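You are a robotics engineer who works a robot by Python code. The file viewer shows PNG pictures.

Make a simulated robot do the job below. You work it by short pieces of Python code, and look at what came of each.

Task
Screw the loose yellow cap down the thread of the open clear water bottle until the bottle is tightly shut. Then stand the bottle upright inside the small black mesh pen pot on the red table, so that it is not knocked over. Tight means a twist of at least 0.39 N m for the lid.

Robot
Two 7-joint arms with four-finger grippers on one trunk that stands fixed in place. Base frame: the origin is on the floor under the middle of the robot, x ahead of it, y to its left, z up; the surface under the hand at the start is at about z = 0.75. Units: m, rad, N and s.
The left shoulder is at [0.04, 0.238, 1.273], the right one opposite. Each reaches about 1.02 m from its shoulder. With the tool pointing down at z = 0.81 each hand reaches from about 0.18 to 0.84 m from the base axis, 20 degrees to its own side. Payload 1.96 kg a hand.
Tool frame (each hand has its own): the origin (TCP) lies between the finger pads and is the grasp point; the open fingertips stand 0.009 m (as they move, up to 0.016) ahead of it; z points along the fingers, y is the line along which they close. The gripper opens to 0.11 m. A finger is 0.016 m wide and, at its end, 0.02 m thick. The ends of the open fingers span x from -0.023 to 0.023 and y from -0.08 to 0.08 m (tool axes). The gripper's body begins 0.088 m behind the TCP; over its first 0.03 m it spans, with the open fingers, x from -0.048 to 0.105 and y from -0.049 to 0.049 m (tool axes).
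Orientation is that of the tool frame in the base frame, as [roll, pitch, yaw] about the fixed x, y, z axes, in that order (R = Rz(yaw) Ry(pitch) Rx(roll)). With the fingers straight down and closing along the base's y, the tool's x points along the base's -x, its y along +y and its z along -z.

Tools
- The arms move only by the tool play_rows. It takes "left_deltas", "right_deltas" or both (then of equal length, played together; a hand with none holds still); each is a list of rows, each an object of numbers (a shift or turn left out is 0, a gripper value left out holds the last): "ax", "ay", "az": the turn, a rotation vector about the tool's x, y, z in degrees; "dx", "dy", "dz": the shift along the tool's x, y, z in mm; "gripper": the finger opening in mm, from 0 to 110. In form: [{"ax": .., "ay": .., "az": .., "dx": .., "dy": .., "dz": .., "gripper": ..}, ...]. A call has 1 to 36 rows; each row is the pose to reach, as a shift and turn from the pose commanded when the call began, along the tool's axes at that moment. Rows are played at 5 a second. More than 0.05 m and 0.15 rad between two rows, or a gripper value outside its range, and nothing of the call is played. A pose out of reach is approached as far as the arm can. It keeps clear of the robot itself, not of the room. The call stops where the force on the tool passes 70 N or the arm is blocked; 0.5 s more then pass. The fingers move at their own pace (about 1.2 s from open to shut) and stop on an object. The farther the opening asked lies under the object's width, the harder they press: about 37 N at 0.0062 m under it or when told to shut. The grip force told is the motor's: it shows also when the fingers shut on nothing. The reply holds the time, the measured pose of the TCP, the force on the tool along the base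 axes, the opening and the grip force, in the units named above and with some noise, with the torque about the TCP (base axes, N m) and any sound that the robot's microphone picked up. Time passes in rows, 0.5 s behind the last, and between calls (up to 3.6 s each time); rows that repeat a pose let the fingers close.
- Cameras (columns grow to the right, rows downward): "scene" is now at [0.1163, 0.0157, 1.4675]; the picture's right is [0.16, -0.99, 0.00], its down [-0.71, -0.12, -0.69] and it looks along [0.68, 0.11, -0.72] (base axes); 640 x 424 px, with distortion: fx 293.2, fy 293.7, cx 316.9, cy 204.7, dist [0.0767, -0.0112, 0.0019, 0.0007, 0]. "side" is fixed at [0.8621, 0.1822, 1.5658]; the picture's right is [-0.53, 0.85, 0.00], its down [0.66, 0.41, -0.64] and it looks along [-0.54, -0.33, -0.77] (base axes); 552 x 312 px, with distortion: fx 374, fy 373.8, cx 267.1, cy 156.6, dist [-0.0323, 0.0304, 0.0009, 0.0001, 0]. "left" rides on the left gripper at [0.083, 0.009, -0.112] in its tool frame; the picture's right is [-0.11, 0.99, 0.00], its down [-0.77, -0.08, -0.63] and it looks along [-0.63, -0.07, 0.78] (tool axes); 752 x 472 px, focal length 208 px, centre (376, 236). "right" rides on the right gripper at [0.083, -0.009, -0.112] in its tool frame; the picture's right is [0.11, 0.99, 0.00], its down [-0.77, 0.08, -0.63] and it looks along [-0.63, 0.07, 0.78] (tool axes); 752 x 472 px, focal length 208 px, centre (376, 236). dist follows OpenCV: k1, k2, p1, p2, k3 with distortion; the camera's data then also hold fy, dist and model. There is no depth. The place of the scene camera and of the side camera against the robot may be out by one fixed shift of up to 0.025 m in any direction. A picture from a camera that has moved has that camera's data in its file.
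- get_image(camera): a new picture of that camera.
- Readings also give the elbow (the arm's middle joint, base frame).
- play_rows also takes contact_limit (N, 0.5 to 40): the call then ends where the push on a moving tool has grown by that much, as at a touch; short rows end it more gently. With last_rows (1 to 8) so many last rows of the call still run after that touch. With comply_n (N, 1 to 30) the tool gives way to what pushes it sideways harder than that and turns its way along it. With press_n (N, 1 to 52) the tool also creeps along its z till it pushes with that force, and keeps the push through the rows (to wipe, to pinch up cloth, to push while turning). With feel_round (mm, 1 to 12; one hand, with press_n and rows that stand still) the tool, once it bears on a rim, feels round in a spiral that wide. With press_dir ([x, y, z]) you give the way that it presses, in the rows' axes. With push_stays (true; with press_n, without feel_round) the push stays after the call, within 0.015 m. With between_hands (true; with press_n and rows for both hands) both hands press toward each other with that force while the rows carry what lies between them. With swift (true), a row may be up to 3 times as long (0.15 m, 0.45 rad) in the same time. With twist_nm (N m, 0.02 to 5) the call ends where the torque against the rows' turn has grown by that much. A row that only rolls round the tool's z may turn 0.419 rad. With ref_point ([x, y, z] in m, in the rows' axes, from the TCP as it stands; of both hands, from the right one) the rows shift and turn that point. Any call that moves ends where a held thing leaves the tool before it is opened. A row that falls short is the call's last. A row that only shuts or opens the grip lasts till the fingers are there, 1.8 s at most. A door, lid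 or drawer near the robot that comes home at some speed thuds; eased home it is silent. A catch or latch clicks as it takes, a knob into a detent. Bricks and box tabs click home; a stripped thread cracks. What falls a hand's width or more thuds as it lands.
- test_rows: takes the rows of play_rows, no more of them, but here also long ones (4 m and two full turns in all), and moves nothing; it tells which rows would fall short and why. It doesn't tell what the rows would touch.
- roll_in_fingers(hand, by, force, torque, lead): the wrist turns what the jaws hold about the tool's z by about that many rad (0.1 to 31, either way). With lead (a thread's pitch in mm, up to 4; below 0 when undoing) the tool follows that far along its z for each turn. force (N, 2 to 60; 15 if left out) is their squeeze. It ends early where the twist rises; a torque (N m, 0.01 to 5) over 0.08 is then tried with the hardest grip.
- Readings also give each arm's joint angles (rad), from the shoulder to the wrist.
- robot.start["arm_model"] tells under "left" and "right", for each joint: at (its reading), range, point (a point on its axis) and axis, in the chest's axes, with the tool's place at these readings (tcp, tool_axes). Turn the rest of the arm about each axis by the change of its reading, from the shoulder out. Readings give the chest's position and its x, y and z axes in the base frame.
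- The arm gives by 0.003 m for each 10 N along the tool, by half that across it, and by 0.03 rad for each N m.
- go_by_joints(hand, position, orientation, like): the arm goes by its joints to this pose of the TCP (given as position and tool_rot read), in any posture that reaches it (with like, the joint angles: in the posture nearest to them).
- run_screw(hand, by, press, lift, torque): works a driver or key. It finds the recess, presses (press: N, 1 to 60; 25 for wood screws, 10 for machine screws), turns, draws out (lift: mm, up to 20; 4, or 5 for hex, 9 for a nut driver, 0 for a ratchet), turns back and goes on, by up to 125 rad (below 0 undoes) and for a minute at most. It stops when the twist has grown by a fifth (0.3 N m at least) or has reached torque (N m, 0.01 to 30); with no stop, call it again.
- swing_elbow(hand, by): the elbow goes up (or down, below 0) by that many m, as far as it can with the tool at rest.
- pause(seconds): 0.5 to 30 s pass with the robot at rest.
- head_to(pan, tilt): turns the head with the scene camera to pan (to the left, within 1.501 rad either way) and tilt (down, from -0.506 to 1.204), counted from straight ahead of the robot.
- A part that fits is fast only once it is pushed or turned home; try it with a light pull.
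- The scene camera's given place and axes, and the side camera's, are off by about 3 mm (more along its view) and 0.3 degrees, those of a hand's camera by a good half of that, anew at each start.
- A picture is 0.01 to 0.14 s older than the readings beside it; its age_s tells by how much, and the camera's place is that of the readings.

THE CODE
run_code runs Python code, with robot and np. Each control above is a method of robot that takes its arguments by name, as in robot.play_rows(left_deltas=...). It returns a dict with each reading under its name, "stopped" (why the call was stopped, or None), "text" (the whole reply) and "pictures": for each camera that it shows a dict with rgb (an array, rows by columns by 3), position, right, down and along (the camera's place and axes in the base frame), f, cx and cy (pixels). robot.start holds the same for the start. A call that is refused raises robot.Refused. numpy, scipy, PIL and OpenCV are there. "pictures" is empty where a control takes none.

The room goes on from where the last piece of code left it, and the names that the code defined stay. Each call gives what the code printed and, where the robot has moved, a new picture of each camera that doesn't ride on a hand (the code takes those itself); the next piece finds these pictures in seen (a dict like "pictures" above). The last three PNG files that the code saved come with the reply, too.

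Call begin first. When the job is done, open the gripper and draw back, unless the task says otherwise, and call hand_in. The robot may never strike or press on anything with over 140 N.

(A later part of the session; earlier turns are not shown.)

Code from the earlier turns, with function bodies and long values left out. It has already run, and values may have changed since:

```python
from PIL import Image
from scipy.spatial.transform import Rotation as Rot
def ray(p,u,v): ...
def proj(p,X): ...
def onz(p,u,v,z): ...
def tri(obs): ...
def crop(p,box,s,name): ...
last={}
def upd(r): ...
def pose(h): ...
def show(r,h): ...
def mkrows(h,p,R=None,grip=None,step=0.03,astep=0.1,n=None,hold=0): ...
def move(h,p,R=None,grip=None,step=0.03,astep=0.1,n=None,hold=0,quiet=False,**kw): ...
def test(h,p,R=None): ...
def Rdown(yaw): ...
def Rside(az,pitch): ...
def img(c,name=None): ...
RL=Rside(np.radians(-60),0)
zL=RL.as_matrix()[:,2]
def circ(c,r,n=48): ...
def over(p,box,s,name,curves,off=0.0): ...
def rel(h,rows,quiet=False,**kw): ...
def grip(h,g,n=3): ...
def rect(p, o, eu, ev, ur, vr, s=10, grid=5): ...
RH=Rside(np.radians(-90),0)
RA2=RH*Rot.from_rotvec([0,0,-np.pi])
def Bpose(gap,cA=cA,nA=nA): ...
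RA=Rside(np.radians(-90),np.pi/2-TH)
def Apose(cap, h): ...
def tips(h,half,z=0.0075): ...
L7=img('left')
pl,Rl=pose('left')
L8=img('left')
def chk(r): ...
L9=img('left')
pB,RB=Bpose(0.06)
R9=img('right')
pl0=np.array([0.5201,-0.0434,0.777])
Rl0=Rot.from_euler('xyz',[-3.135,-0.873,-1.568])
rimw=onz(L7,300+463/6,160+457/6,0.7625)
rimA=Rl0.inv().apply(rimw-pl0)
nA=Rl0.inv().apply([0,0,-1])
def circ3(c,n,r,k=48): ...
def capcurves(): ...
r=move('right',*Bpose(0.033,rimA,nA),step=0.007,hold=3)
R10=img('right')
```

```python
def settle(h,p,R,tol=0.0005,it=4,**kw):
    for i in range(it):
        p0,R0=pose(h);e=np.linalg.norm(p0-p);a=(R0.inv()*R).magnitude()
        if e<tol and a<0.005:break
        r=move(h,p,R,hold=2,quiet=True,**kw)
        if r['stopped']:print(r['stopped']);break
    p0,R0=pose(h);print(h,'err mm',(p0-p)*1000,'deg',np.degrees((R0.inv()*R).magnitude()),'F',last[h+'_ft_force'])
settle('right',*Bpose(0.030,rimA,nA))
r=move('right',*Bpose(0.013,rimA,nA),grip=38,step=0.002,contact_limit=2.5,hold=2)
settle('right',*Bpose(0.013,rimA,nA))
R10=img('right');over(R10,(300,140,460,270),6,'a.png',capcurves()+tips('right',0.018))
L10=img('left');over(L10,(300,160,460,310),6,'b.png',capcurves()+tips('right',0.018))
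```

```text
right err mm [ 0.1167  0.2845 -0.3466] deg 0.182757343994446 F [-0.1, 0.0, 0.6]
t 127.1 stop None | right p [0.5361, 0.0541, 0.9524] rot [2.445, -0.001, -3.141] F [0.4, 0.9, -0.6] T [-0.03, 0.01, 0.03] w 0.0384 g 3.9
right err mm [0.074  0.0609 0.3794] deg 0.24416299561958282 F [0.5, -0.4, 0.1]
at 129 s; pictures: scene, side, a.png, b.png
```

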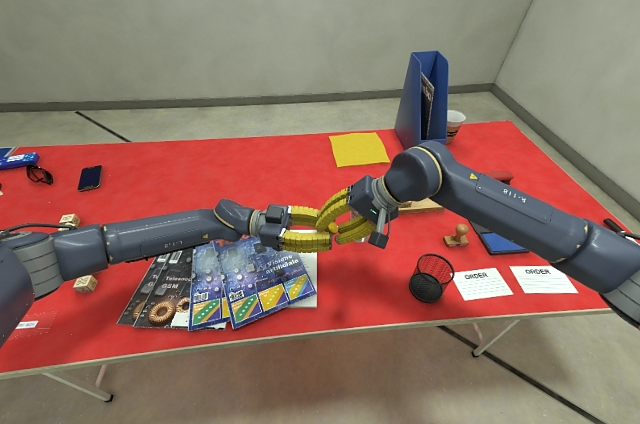

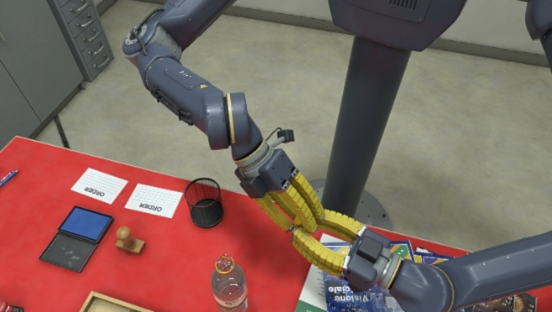

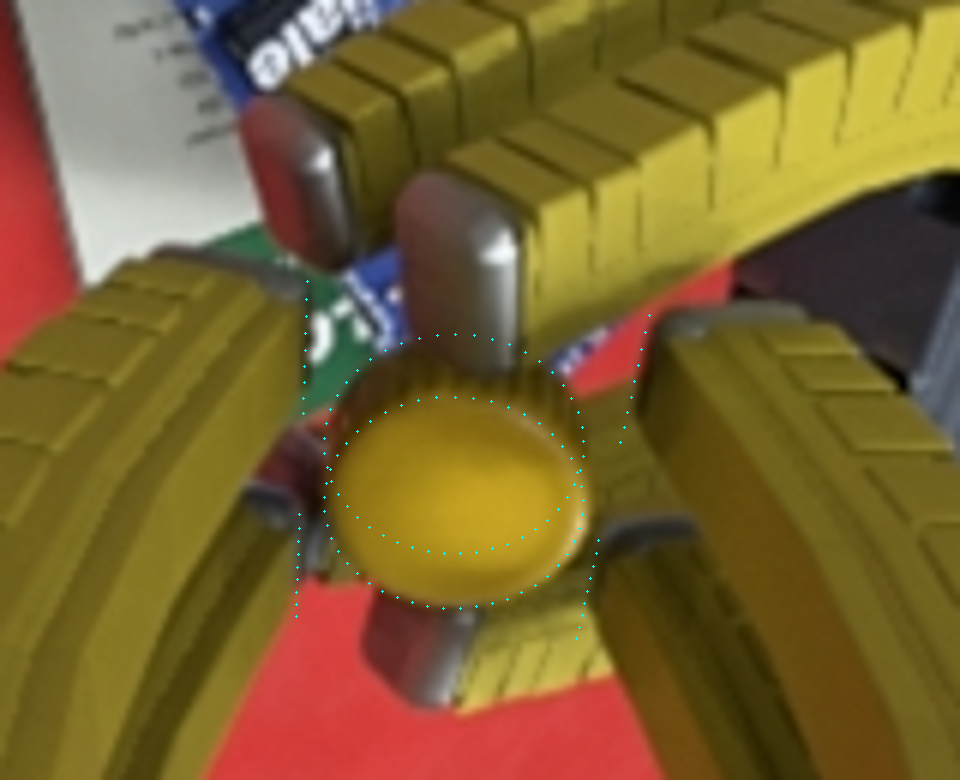

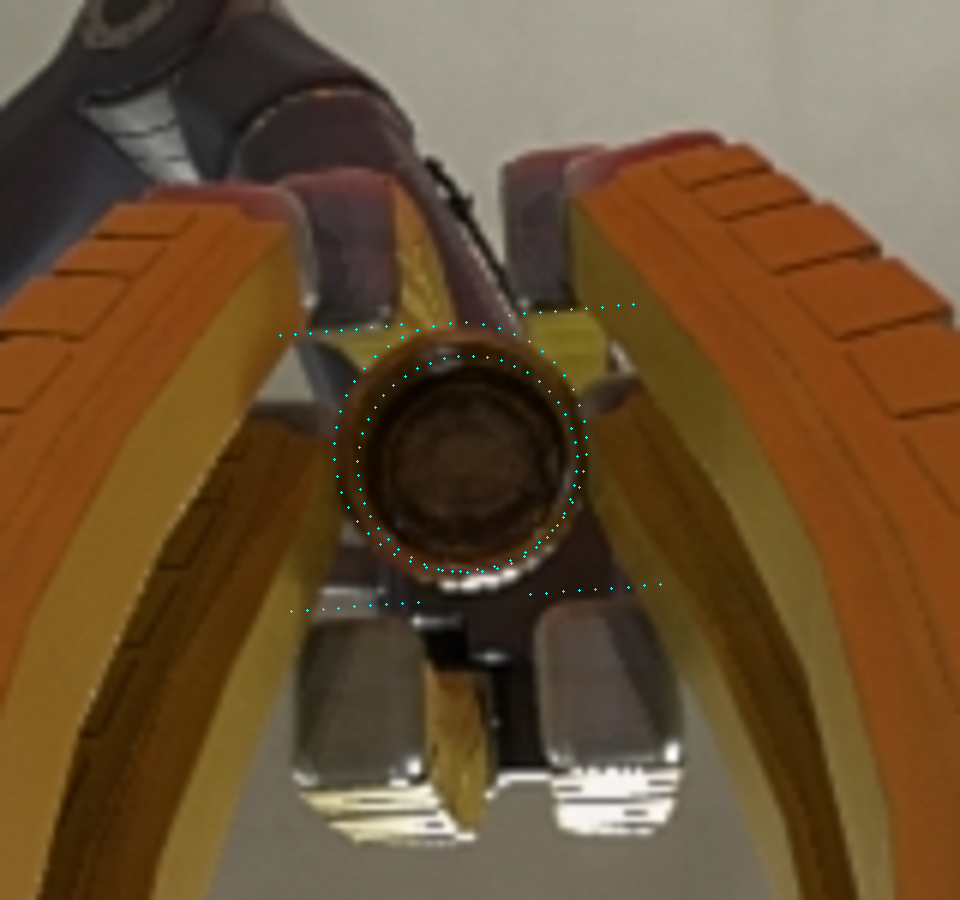

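```python
r=grip('right',27,5);show(r,'left')
r=grip('right',23,5);show(r,'left')
r=upd(robot.pause(seconds=1));show(r,'right');show(r,'left')
R10=img('right');crop(R10,(300,140,460,270),6,'a.png')
L10=img('left');crop(L10,(300,160,460,310),6,'b.png')
```

```text
t 130.3 stop None | right p [0.535, 0.054, 0.952] rot [2.445, -0.002, -3.141] F [-0.1, 0.7, -0.5] T [0.04, -0.02, 0.03] w 0.0277 g 3.7
t 130.3 stop None | left p [0.5349, 0.0692, 0.9287] rot [1.549, 1.569, -0.02] F [-0.2, 0.5, 0.2] T [0.0, 0.01, 0.0] w 0.0304 g 16.0
t 131.9 stop None | right p [0.535, 0.0541, 0.952] rot [2.445, -0.002, -3.141] F [0.3, -0.3, -0.9] T [0.02, -0.04, 0.03] w 0.0237 g 4.4
t 131.9 stop None | left p [0.5349, 0.0692, 0.9287] rot [1.558, 1.569, -0.012] F [0.0, -0.1, -0.1] T [-0.03, -0.01, -0.01] w 0.0304 g 15.6
t 132.9 stop None | right p [0.535, 0.054, 0.952] rot [2.445, -0.002, -3.141] F [-0.8, -0.8, -0.3] T [0.01, -0.02, -0.03] w 0.0237 g 4.4
t 132.9 stop None | left p [0.5349, 0.0692, 0.9287] rot [1.555, 1.567, -0.017] F [-0.3, -0.6, 0.4] T [-0.01, 0.0, 0.03] w 0.0304 g 15.4
at 133 s; pictures: scene, side, a.png, b.png
```

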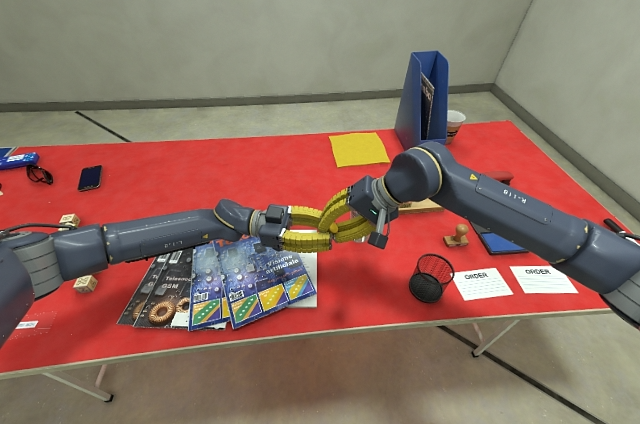

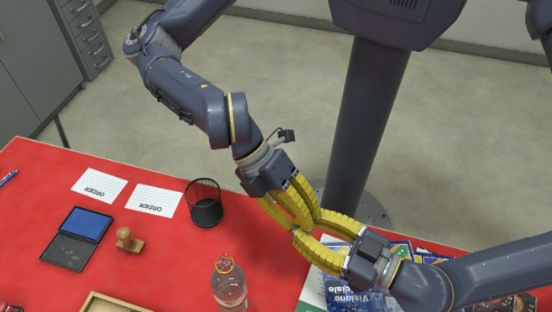

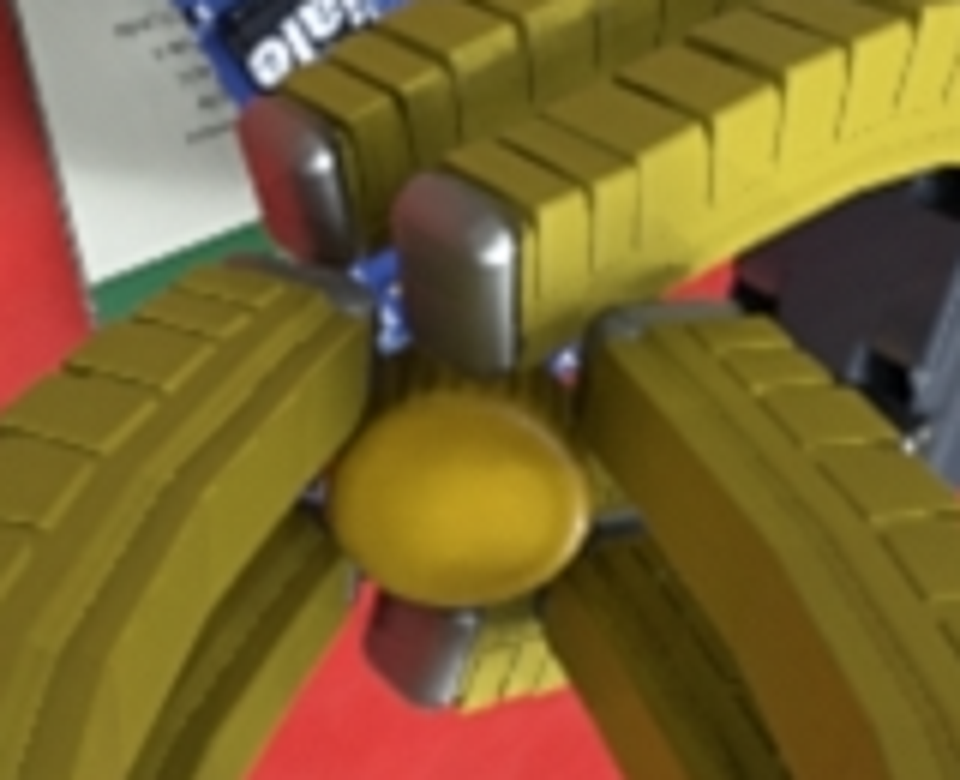

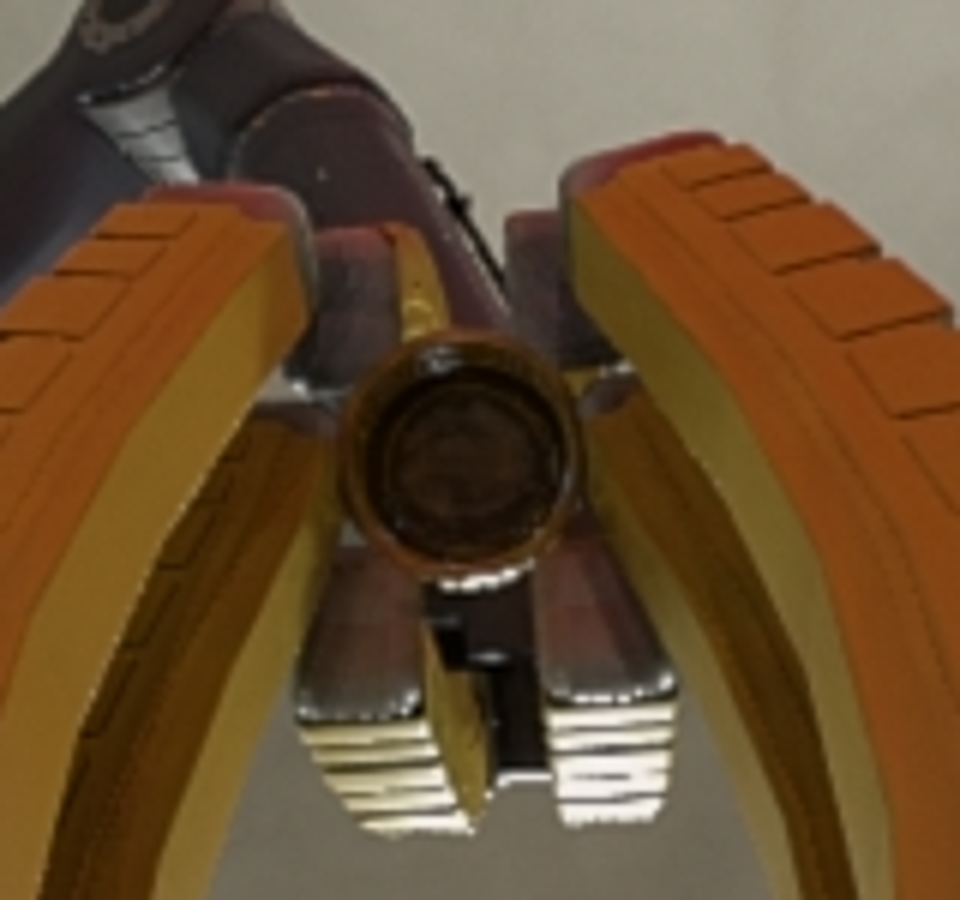

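```python
r=grip('right',18,5);show(r,'left')
r=upd(robot.pause(seconds=1));show(r,'right');show(r,'left')
R10=img('right');crop(R10,(300,140,460,270),6,'a.png')
L10=img('left');crop(L10,(300,160,460,310),6,'b.png')
```

```text
t 134.5 stop None | right p [0.5347, 0.0538, 0.9518] rot [2.446, -0.003, 3.141] F [-0.6, -0.9, 0.7] T [0.0, 0.01, -0.02] w 0.0196 g 9.2
t 134.5 stop None | left p [0.5349, 0.0693, 0.9287] rot [1.326, 1.569, -0.246] F [1.3, -0.2, 0.1] T [-0.03, 0.01, -0.02] w 0.0304 g 15.7
t 135.5 stop None | right p [0.5348, 0.0538, 0.9518] rot [2.446, -0.003, 3.141] F [-0.9, -0.2, 0.7] T [-0.01, 0.05, -0.04] w 0.0196 g 8.4
t 135.5 stop None | left p [0.535, 0.0693, 0.9288] rot [1.341, 1.568, -0.23] F [0.9, 0.6, 1.1] T [0.02, -0.01, 0.03] w 0.0304 g 15.5
at 136 s; pictures: scene, side, a.png, b.png
```

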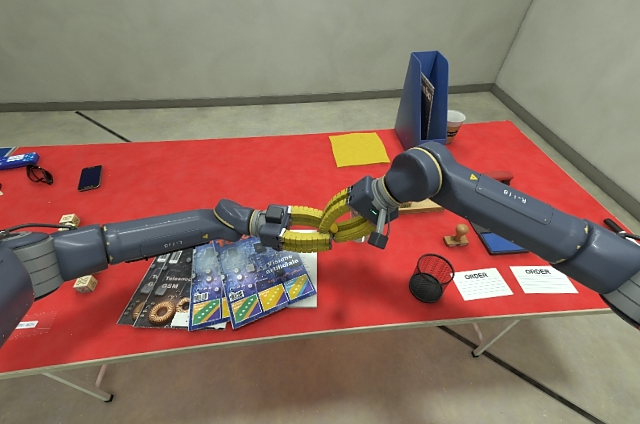

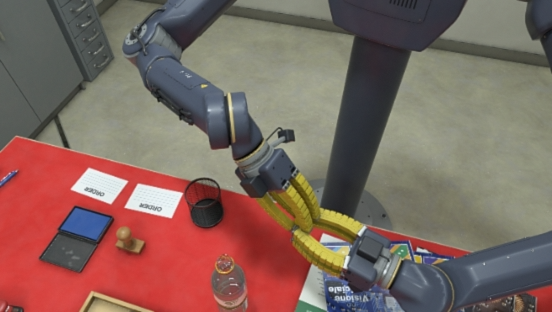

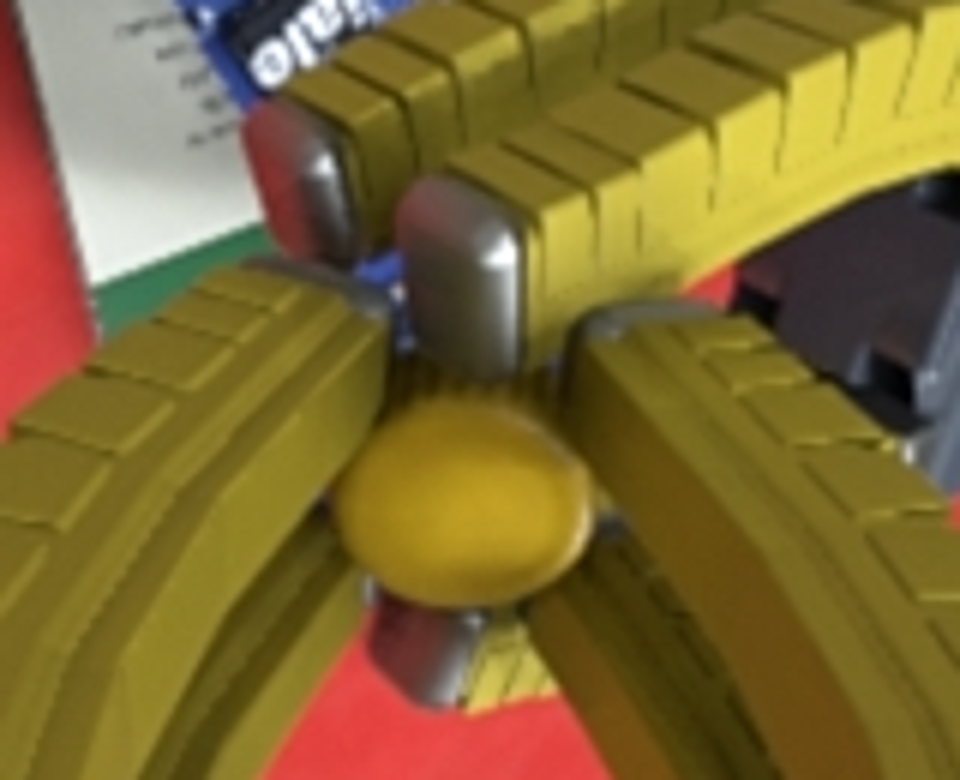

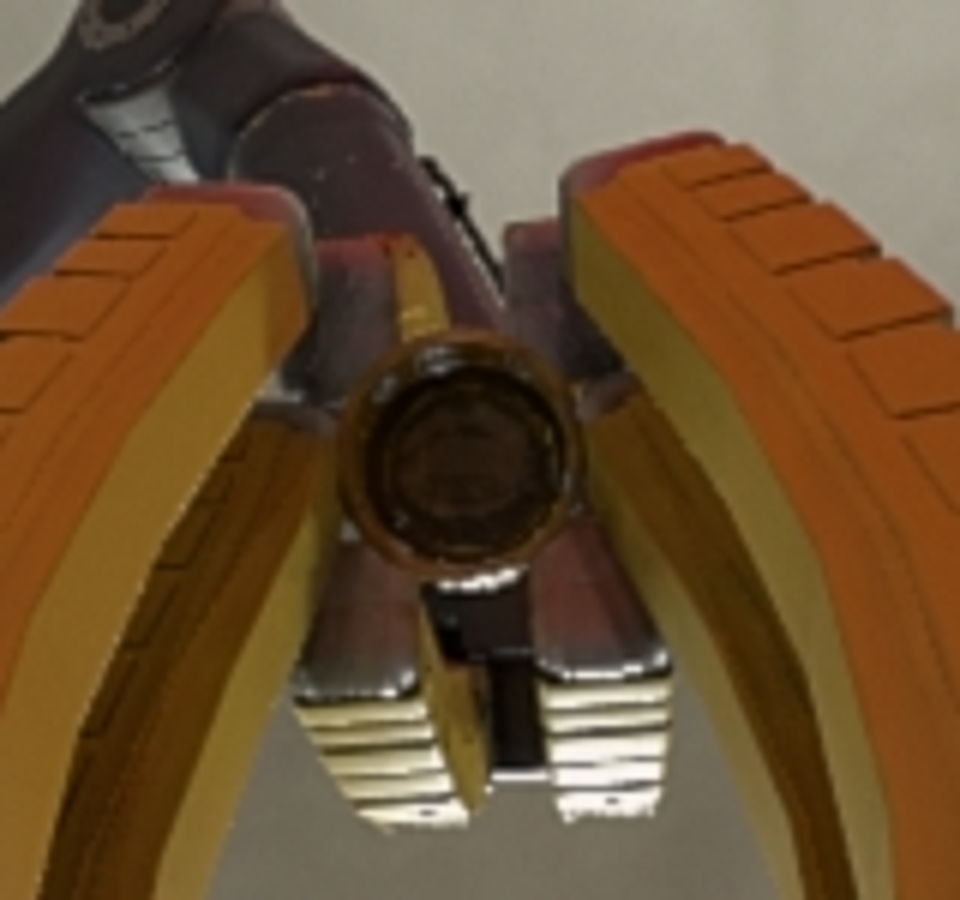

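```python
r=grip('right',14.8,5);show(r,'left')
r=upd(robot.pause(seconds=3));show(r,'right');show(r,'left')
R10=img('right');crop(R10,(300,140,460,270),6,'a.png')
L10=img('left');crop(L10,(300,160,460,310),6,'b.png')
```

```text
t 136.9 stop None | right p [0.5347, 0.0537, 0.9519] rot [2.445, -0.006, -3.14] F [-1.0, -0.3, -0.4] T [0.0, 0.05, 0.03] w 0.0187 g 16.8
t 136.9 stop None | left p [0.5349, 0.0693, 0.9286] rot [1.443, 1.568, -0.128] F [-0.3, 0.8, -0.1] T [-0.01, -0.06, 0.03] w 0.0304 g 15.2
t 139.9 stop None | right p [0.5347, 0.0537, 0.9519] rot [2.447, -0.006, 3.141] F [-0.7, -0.6, -0.1] T [0.01, 0.04, -0.03] w 0.0186 g 16.9
t 139.9 stop None | left p [0.535, 0.0693, 0.9287] rot [1.48, 1.567, -0.089] F [-0.3, -0.2, 0.4] T [-0.02, -0.01, 0.05] w 0.0304 g 15.3
at 140 s; pictures: scene, side, a.png, b.png
```

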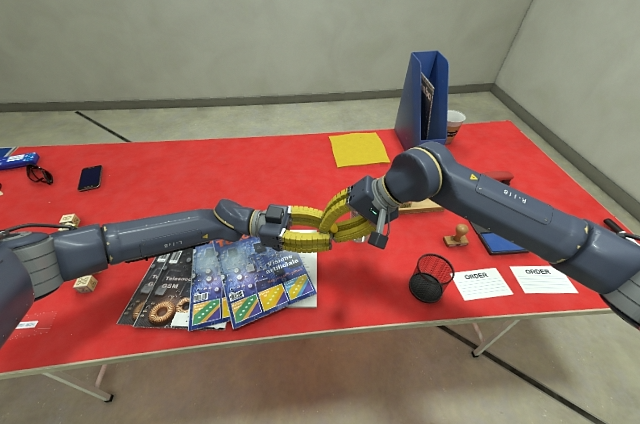

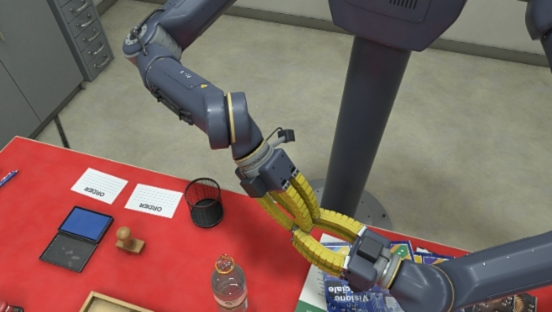

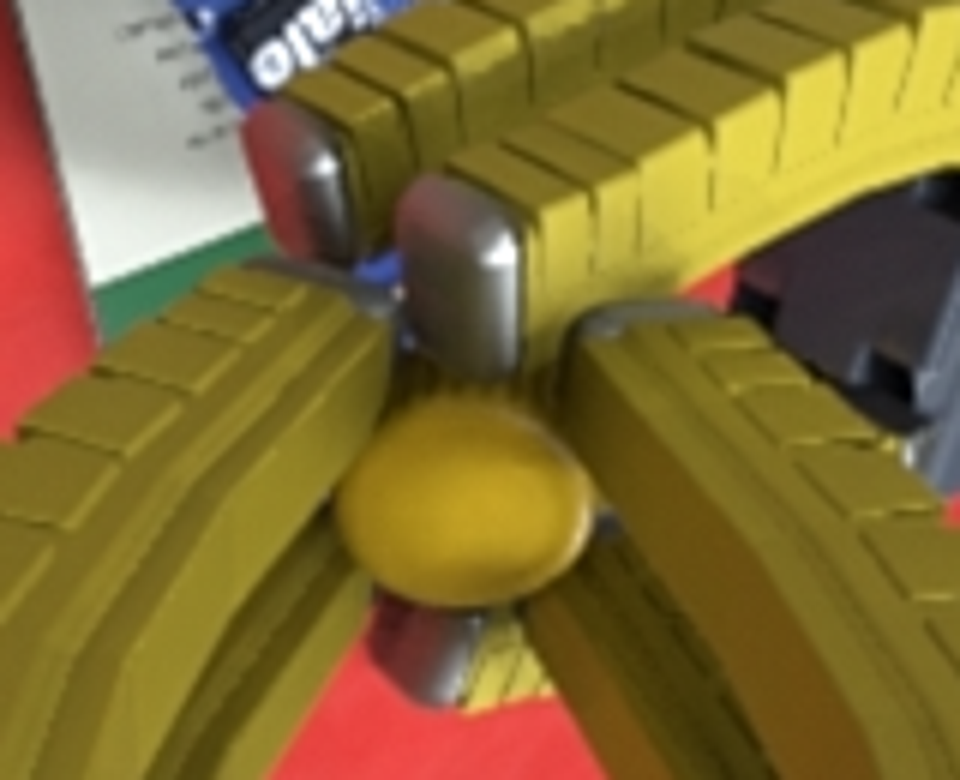

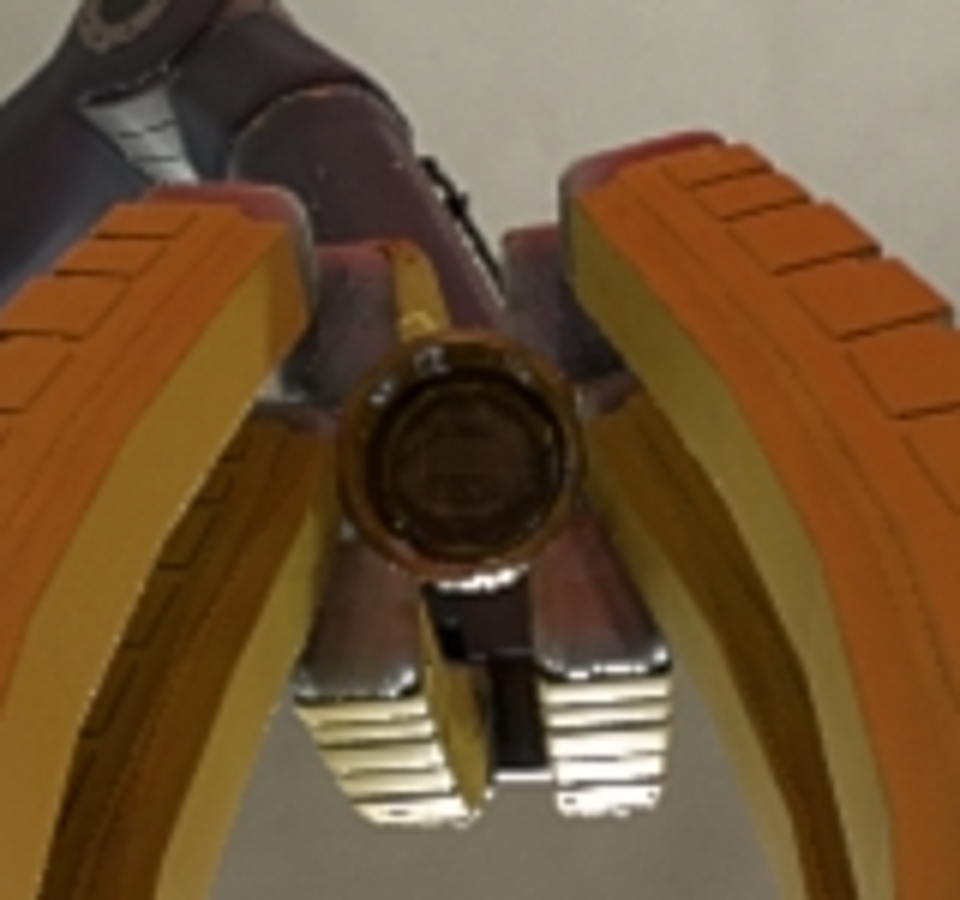

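```python
r=grip('left',39,5);show(r,'right')
r=upd(robot.pause(seconds=2));show(r,'right')
R10=img('right');crop(R10,(300,140,460,270),6,'a.png')
if r['right_grasp_force']>12:
    r=rel('right',[{'dz':-2.5*i} for i in range(1,11)]+[{'dz':-25}]*2)
    r=upd(robot.pause(seconds=3));show(r,'right')
R11=img('right');crop(R11,(300,140,460,270),6,'c.png')
L10=img('left');crop(L10,(300,160,460,310),6,'b.png')
```

```text
t 141.5 stop None | left p [0.535, 0.0693, 0.9287] rot [1.483, 1.567, -0.088] F [-0.6, 0.5, 0.3] T [0.02, 0.02, -0.01] w 0.0403 g 3.2
t 141.5 stop None | right p [0.5348, 0.0539, 0.9518] rot [2.447, -0.004, 3.141] F [-0.1, -0.4, 0.2] T [0.05, -0.01, -0.01] w 0.0187 g 16.7
t 143.5 stop None | right p [0.5348, 0.0538, 0.9518] rot [2.447, -0.004, 3.141] F [0.3, 0.5, 0.3] T [-0.03, 0.02, 0.0] w 0.0187 g 16.5
t 146.0 stop None | right p [0.536, 0.0374, 0.9717] rot [2.447, -0.004, 3.141] F [-0.8, -0.9, -0.1] T [0.0, -0.02, -0.02] w 0.0187 g 17.0
t 149.0 stop None | right p [0.536, 0.0375, 0.9715] rot [2.447, -0.004, 3.141] F [-0.2, -0.2, 0.0] T [0.03, -0.01, 0.06] w 0.0187 g 16.9
at 149 s; pictures: scene, side, a.png, c.png, b.png
```

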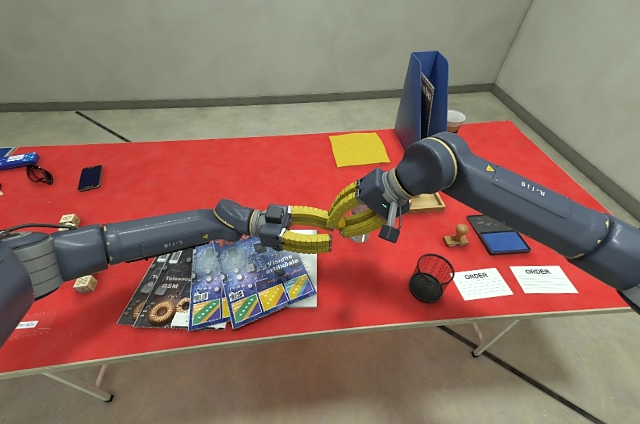

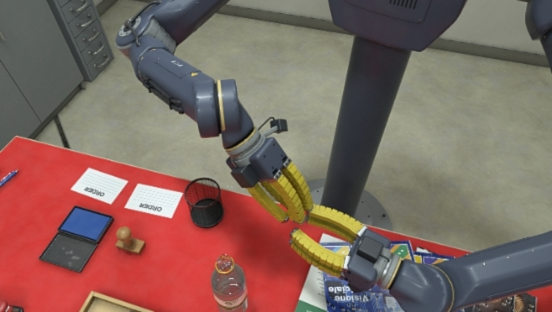

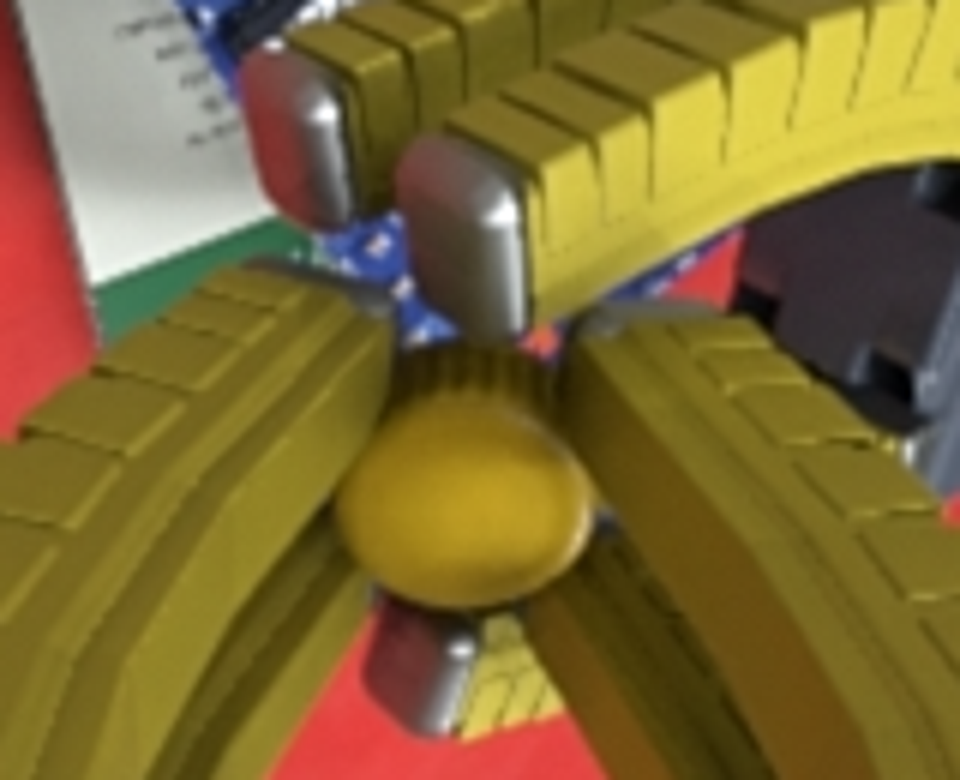

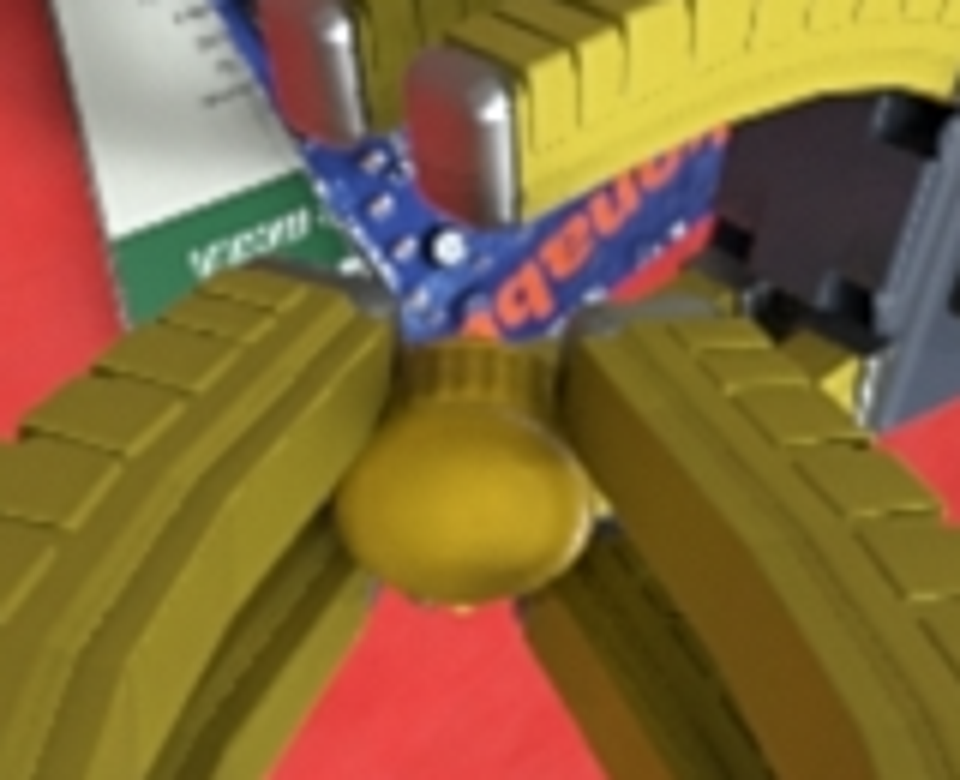

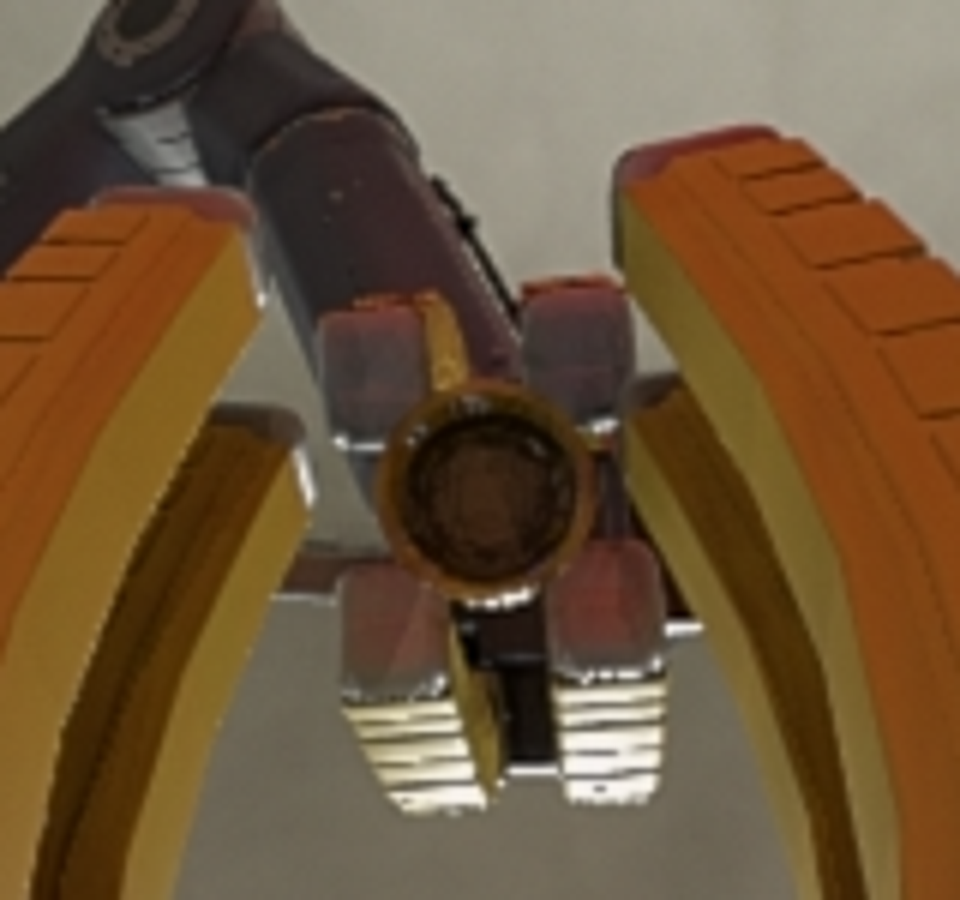

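```python
chk(move('right',[0.55,-0.03,1.0],Rdown(np.pi),step=0.015,astep=0.08))
r=move('left',[0.535,0.13,0.94],RA2,step=0.02)
r=move('left',[0.535,0.13,0.94],RH*Rot.from_rotvec([0,0,-np.pi/2]),astep=0.14)
r=move('left',[0.535,0.13,0.94],RH,astep=0.14)
r=move('left',[0.55,0.10,0.905],RH,step=0.02)
r=move('left',[0.55,-0.015,0.905],RH,step=0.02,hold=2)
def sideview(p,s=12):
    pr,Rr=pose('right');M=Rr.as_matrix();d=p['position']-pr
    if abs(d@M[:,0])>abs(d@M[:,1]): eu=-np.sign(d@M[:,0])*M[:,1]
    else: eu=np.sign(d@M[:,1])*M[:,0]
    print('eu in tool',M.T@eu,'cam in tool',M.T@d)
    return rect(p,pr,eu,M[:,2],(-40,40),(-10,25),s)
ims=[sideview(img('left'))]
chk(move('right',[0.55,-0.03,1.0],Rdown(np.pi/2),hold=2))
ims.append(sideview(img('left','left.png')))
Image.fromarray(np.vstack(ims)).save('a.png')
```

```text
t 151.2 stop None | right p [0.5493, -0.0288, 0.9969] rot [3.14, 0.002, -3.14] F [0.7, 0.4, -0.6] T [-0.02, 0.04, 0.02] w 0.0187 g 16.8
t 152.5 stop None | left p [0.5346, 0.1284, 0.9435] rot [1.932, 1.568, 0.353] F [-0.6, 0.4, -0.4] T [-0.01, 0.0, -0.02] w 0.0403 g 3.3
t 155.3 stop None | left p [0.5339, 0.1314, 0.9372] rot [1.577, -0.002, 0.002] F [-0.2, 0.3, 1.0] T [0.01, -0.01, 0.0] w 0.0403 g 3.3
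t 158.1 stop None | left p [0.5365, 0.1304, 0.9399] rot [-0.034, -1.564, 1.606] F [0.2, 0.1, 0.6] T [0.0, 0.01, -0.02] w 0.0403 g 3.6
t 159.0 stop None | left p [0.55, 0.1004, 0.9051] rot [1.569, -1.568, 0.001] F [0.4, -1.1, -0.3] T [0.02, 0.0, -0.01] w 0.0403 g 2.9
t 160.7 stop None | left p [0.5492, -0.0173, 0.903] rot [2.052, -1.568, -0.481] F [0.0, 0.1, -0.3] T [-0.02, -0.01, -0.02] w 0.0403 g 3.6
eu in tool [1. 0. 0.] cam in tool [0.0094 0.1248 0.0106]
t 164.4 stop None | right p [0.5504, -0.0308, 1.0011] rot [3.139, 0.001, 1.578] F [-0.8, 0.6, 0.1] T [0.0, 0.04, -0.01] w 0.0184 g 16.0
eu in tool [ 0. -1.  0.] cam in tool [ 0.127  -0.0095  0.0144]
at 164 s; pictures: scene, side, left.png, a.png
```

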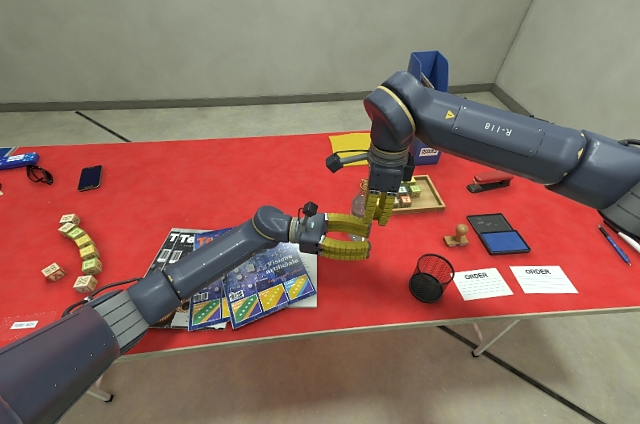

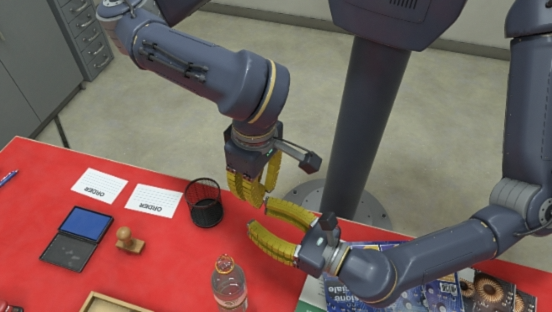

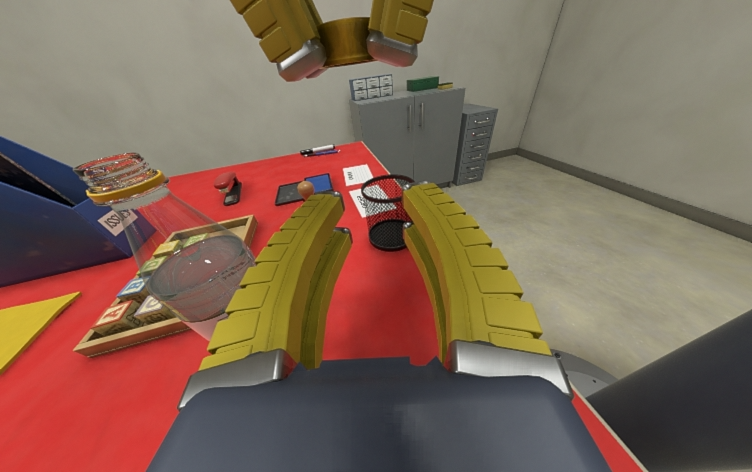

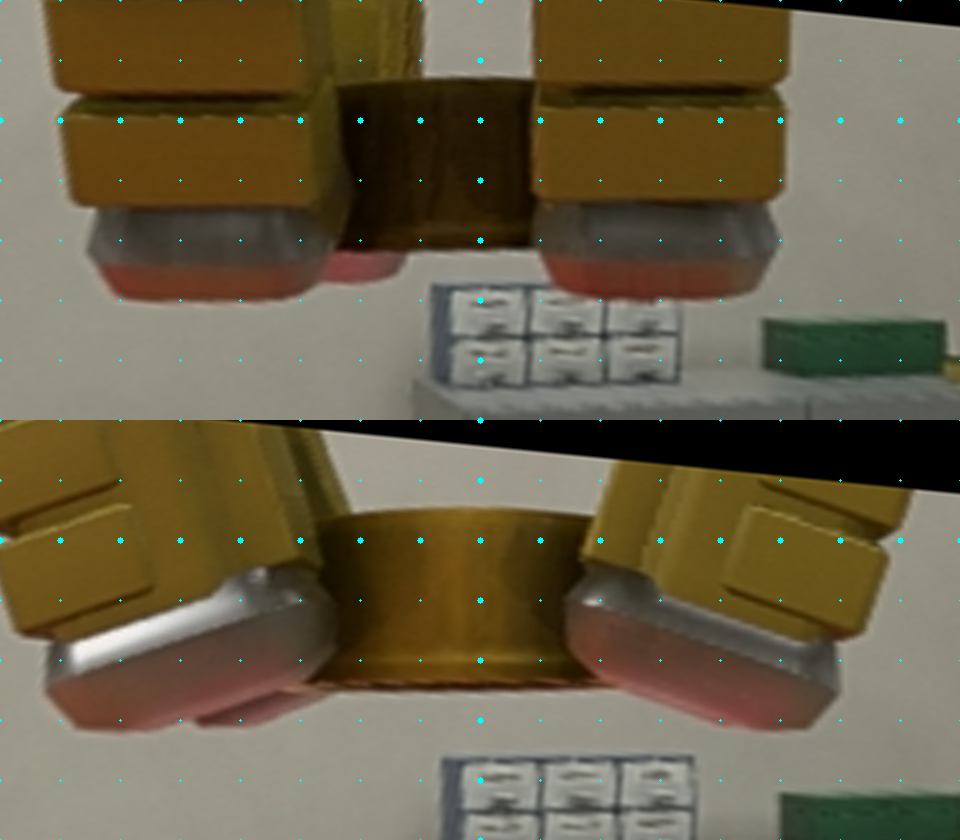

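```python
L11=img('left')
chk(move('right',[0.56,-0.10,1.03],Rdown(np.pi),step=0.015,astep=0.09))
r=move('left',[0.55,0.10,0.905],RH,step=0.02)
BC=np.array([0.681,-0.0116,0.858])
r=move('left',BC+[0,0,0.03]-0.12*zL,RL,grip=110,step=0.02,hold=1)
r=move('left',BC-0.07*zL,RL,step=0.015,hold=3);print(r['left_elbow'])
L12=img('left','left.png')
cs=[circ([BC[0],BC[1],0.9497],0.016),circ([BC[0],BC[1],0.963],0.0125),circ([BC[0],BC[1],0.887],0.03),circ([BC[0],BC[1],0.755],0.032),circ([BC[0],BC[1],0.858],0.032)]
over(L12,(310,20,440,300),4,'a.png',cs)
over(L11,(60,140,190,230),7,'b.png',cs)
```

```text
t 168.4 stop None | right p [0.5607, -0.1005, 1.0318] rot [3.136, -0.003, 3.141] F [-0.2, 0.6, 0.1] T [0.04, 0.06, 0.01] w 0.0184 g 17.0
t 170.0 stop None | left p [0.55, 0.1018, 0.9077] rot [2.148, -1.567, -0.575] F [0.5, -0.5, 0.7] T [0.0, -0.01, -0.01] w 0.0403 g 3.5
t 171.8 stop None | left p [0.6209, 0.092, 0.8879] rot [-1.174, -1.563, -3.015] F [1.3, -0.5, 0.1] T [0.02, 0.0, 0.02] w 0.11 g 0.1
t 173.2 stop None | left p [0.6469, 0.0487, 0.8571] rot [1.498, -1.568, 0.594] F [0.2, -0.6, -1.0] T [0.02, 0.02, -0.02] w 0.11 g 0.1
[0.224, 0.3962, 0.9052]
at 173 s; pictures: scene, side, left.png, a.png, b.png
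```

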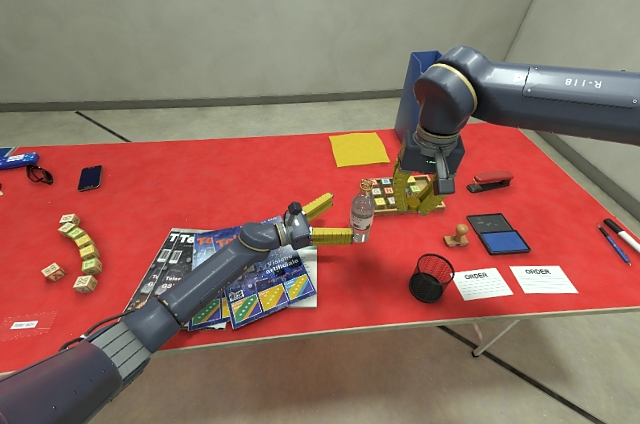

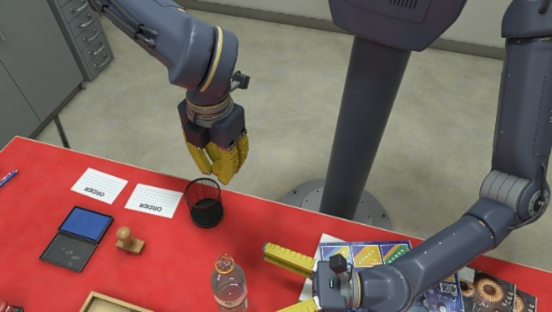

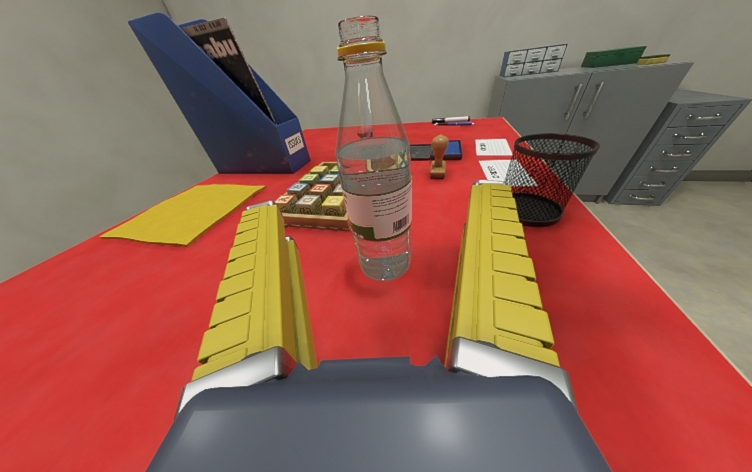

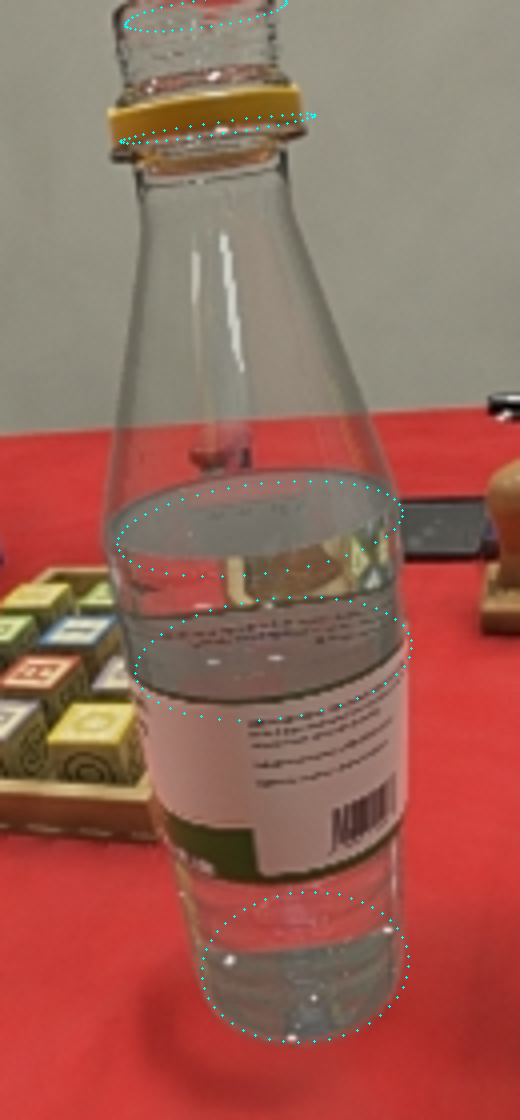

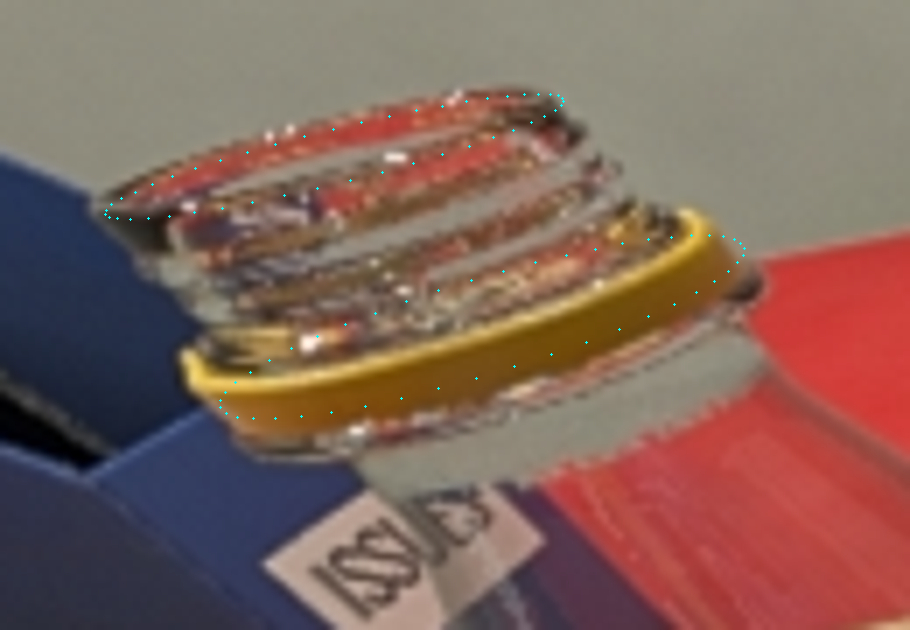

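```python
GP=BC+0.006*zL
r=move('left',GP,RL,step=0.008,contact_limit=3,hold=1)
settle('left',GP,RL)
r=grip('left',74,5)
L13=img('left','left.png')
```

```text
t 176.6 stop None | left p [0.6835, -0.0184, 0.8584] rot [1.447, -1.568, 0.643] F [0.3, -0.2, 0.3] T [-0.03, -0.02, 0.01] w 0.11 g 0.0
left err mm [1.     0.9962 0.2   ] deg 0.5143239433417777 F [-0.5, -0.2, 0.7]
t 181.3 stop None | left p [0.683, -0.0156, 0.8603] rot [-2.281, -1.564, -1.904] F [0.1, 0.0, -1.3] T [0.0, 0.0, 0.02] w 0.0747 g 1.8
at 181 s; pictures: scene, side, left.png
```

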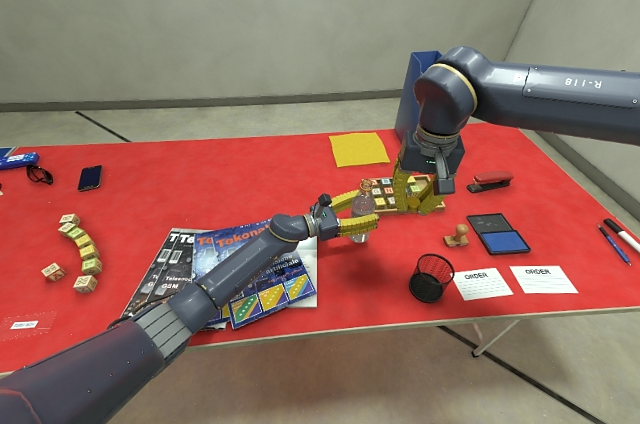

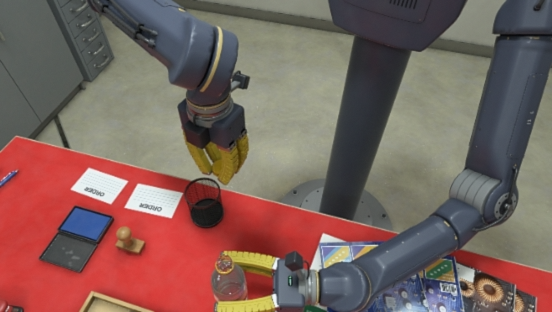

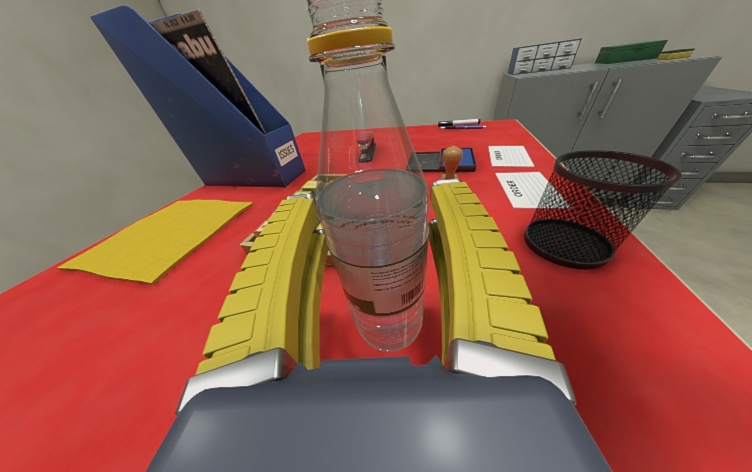

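```python
for g in(68,64,60.5,57):
    r=grip('left',g,5)
    if r['left_grasp_force']>17:break
r=upd(robot.pause(seconds=1));show(r,'left');print(r.get('left_mean force'))
L14=img('left','left.png')
```

```text
t 182.7 stop None | left p [0.683, -0.0156, 0.8603] rot [-2.281, -1.564, -1.904] F [-1.1, 0.4, 0.1] T [0.0, 0.02, 0.03] w 0.0687 g 2.9
t 184.3 stop None | left p [0.683, -0.0156, 0.8603] rot [-2.28, -1.564, -1.906] F [0.5, 0.9, -0.9] T [-0.02, -0.01, 0.0] w 0.0649 g 2.6
t 185.7 stop None | left p [0.6828, -0.0159, 0.8605] rot [-2.432, -1.565, -1.755] F [-0.7, -0.9, 1.3] T [-0.03, 0.02, 0.0] w 0.0611 g 3.3
t 187.3 stop None | left p [0.6826, -0.0154, 0.8606] rot [-2.435, -1.568, -1.751] F [-0.2, -1.4, -0.1] T [-0.05, 0.02, 0.0] w 0.06 g 13.7
t 188.3 stop None | left p [0.6826, -0.0154, 0.8606] rot [-2.475, -1.566, -1.709] F [-0.3, -0.5, 0.1] T [0.02, -0.01, 0.02] w 0.06 g 13.3
[-0.29, -1.18, 0.22]
at 188 s; pictures: scene, side, left.png
```

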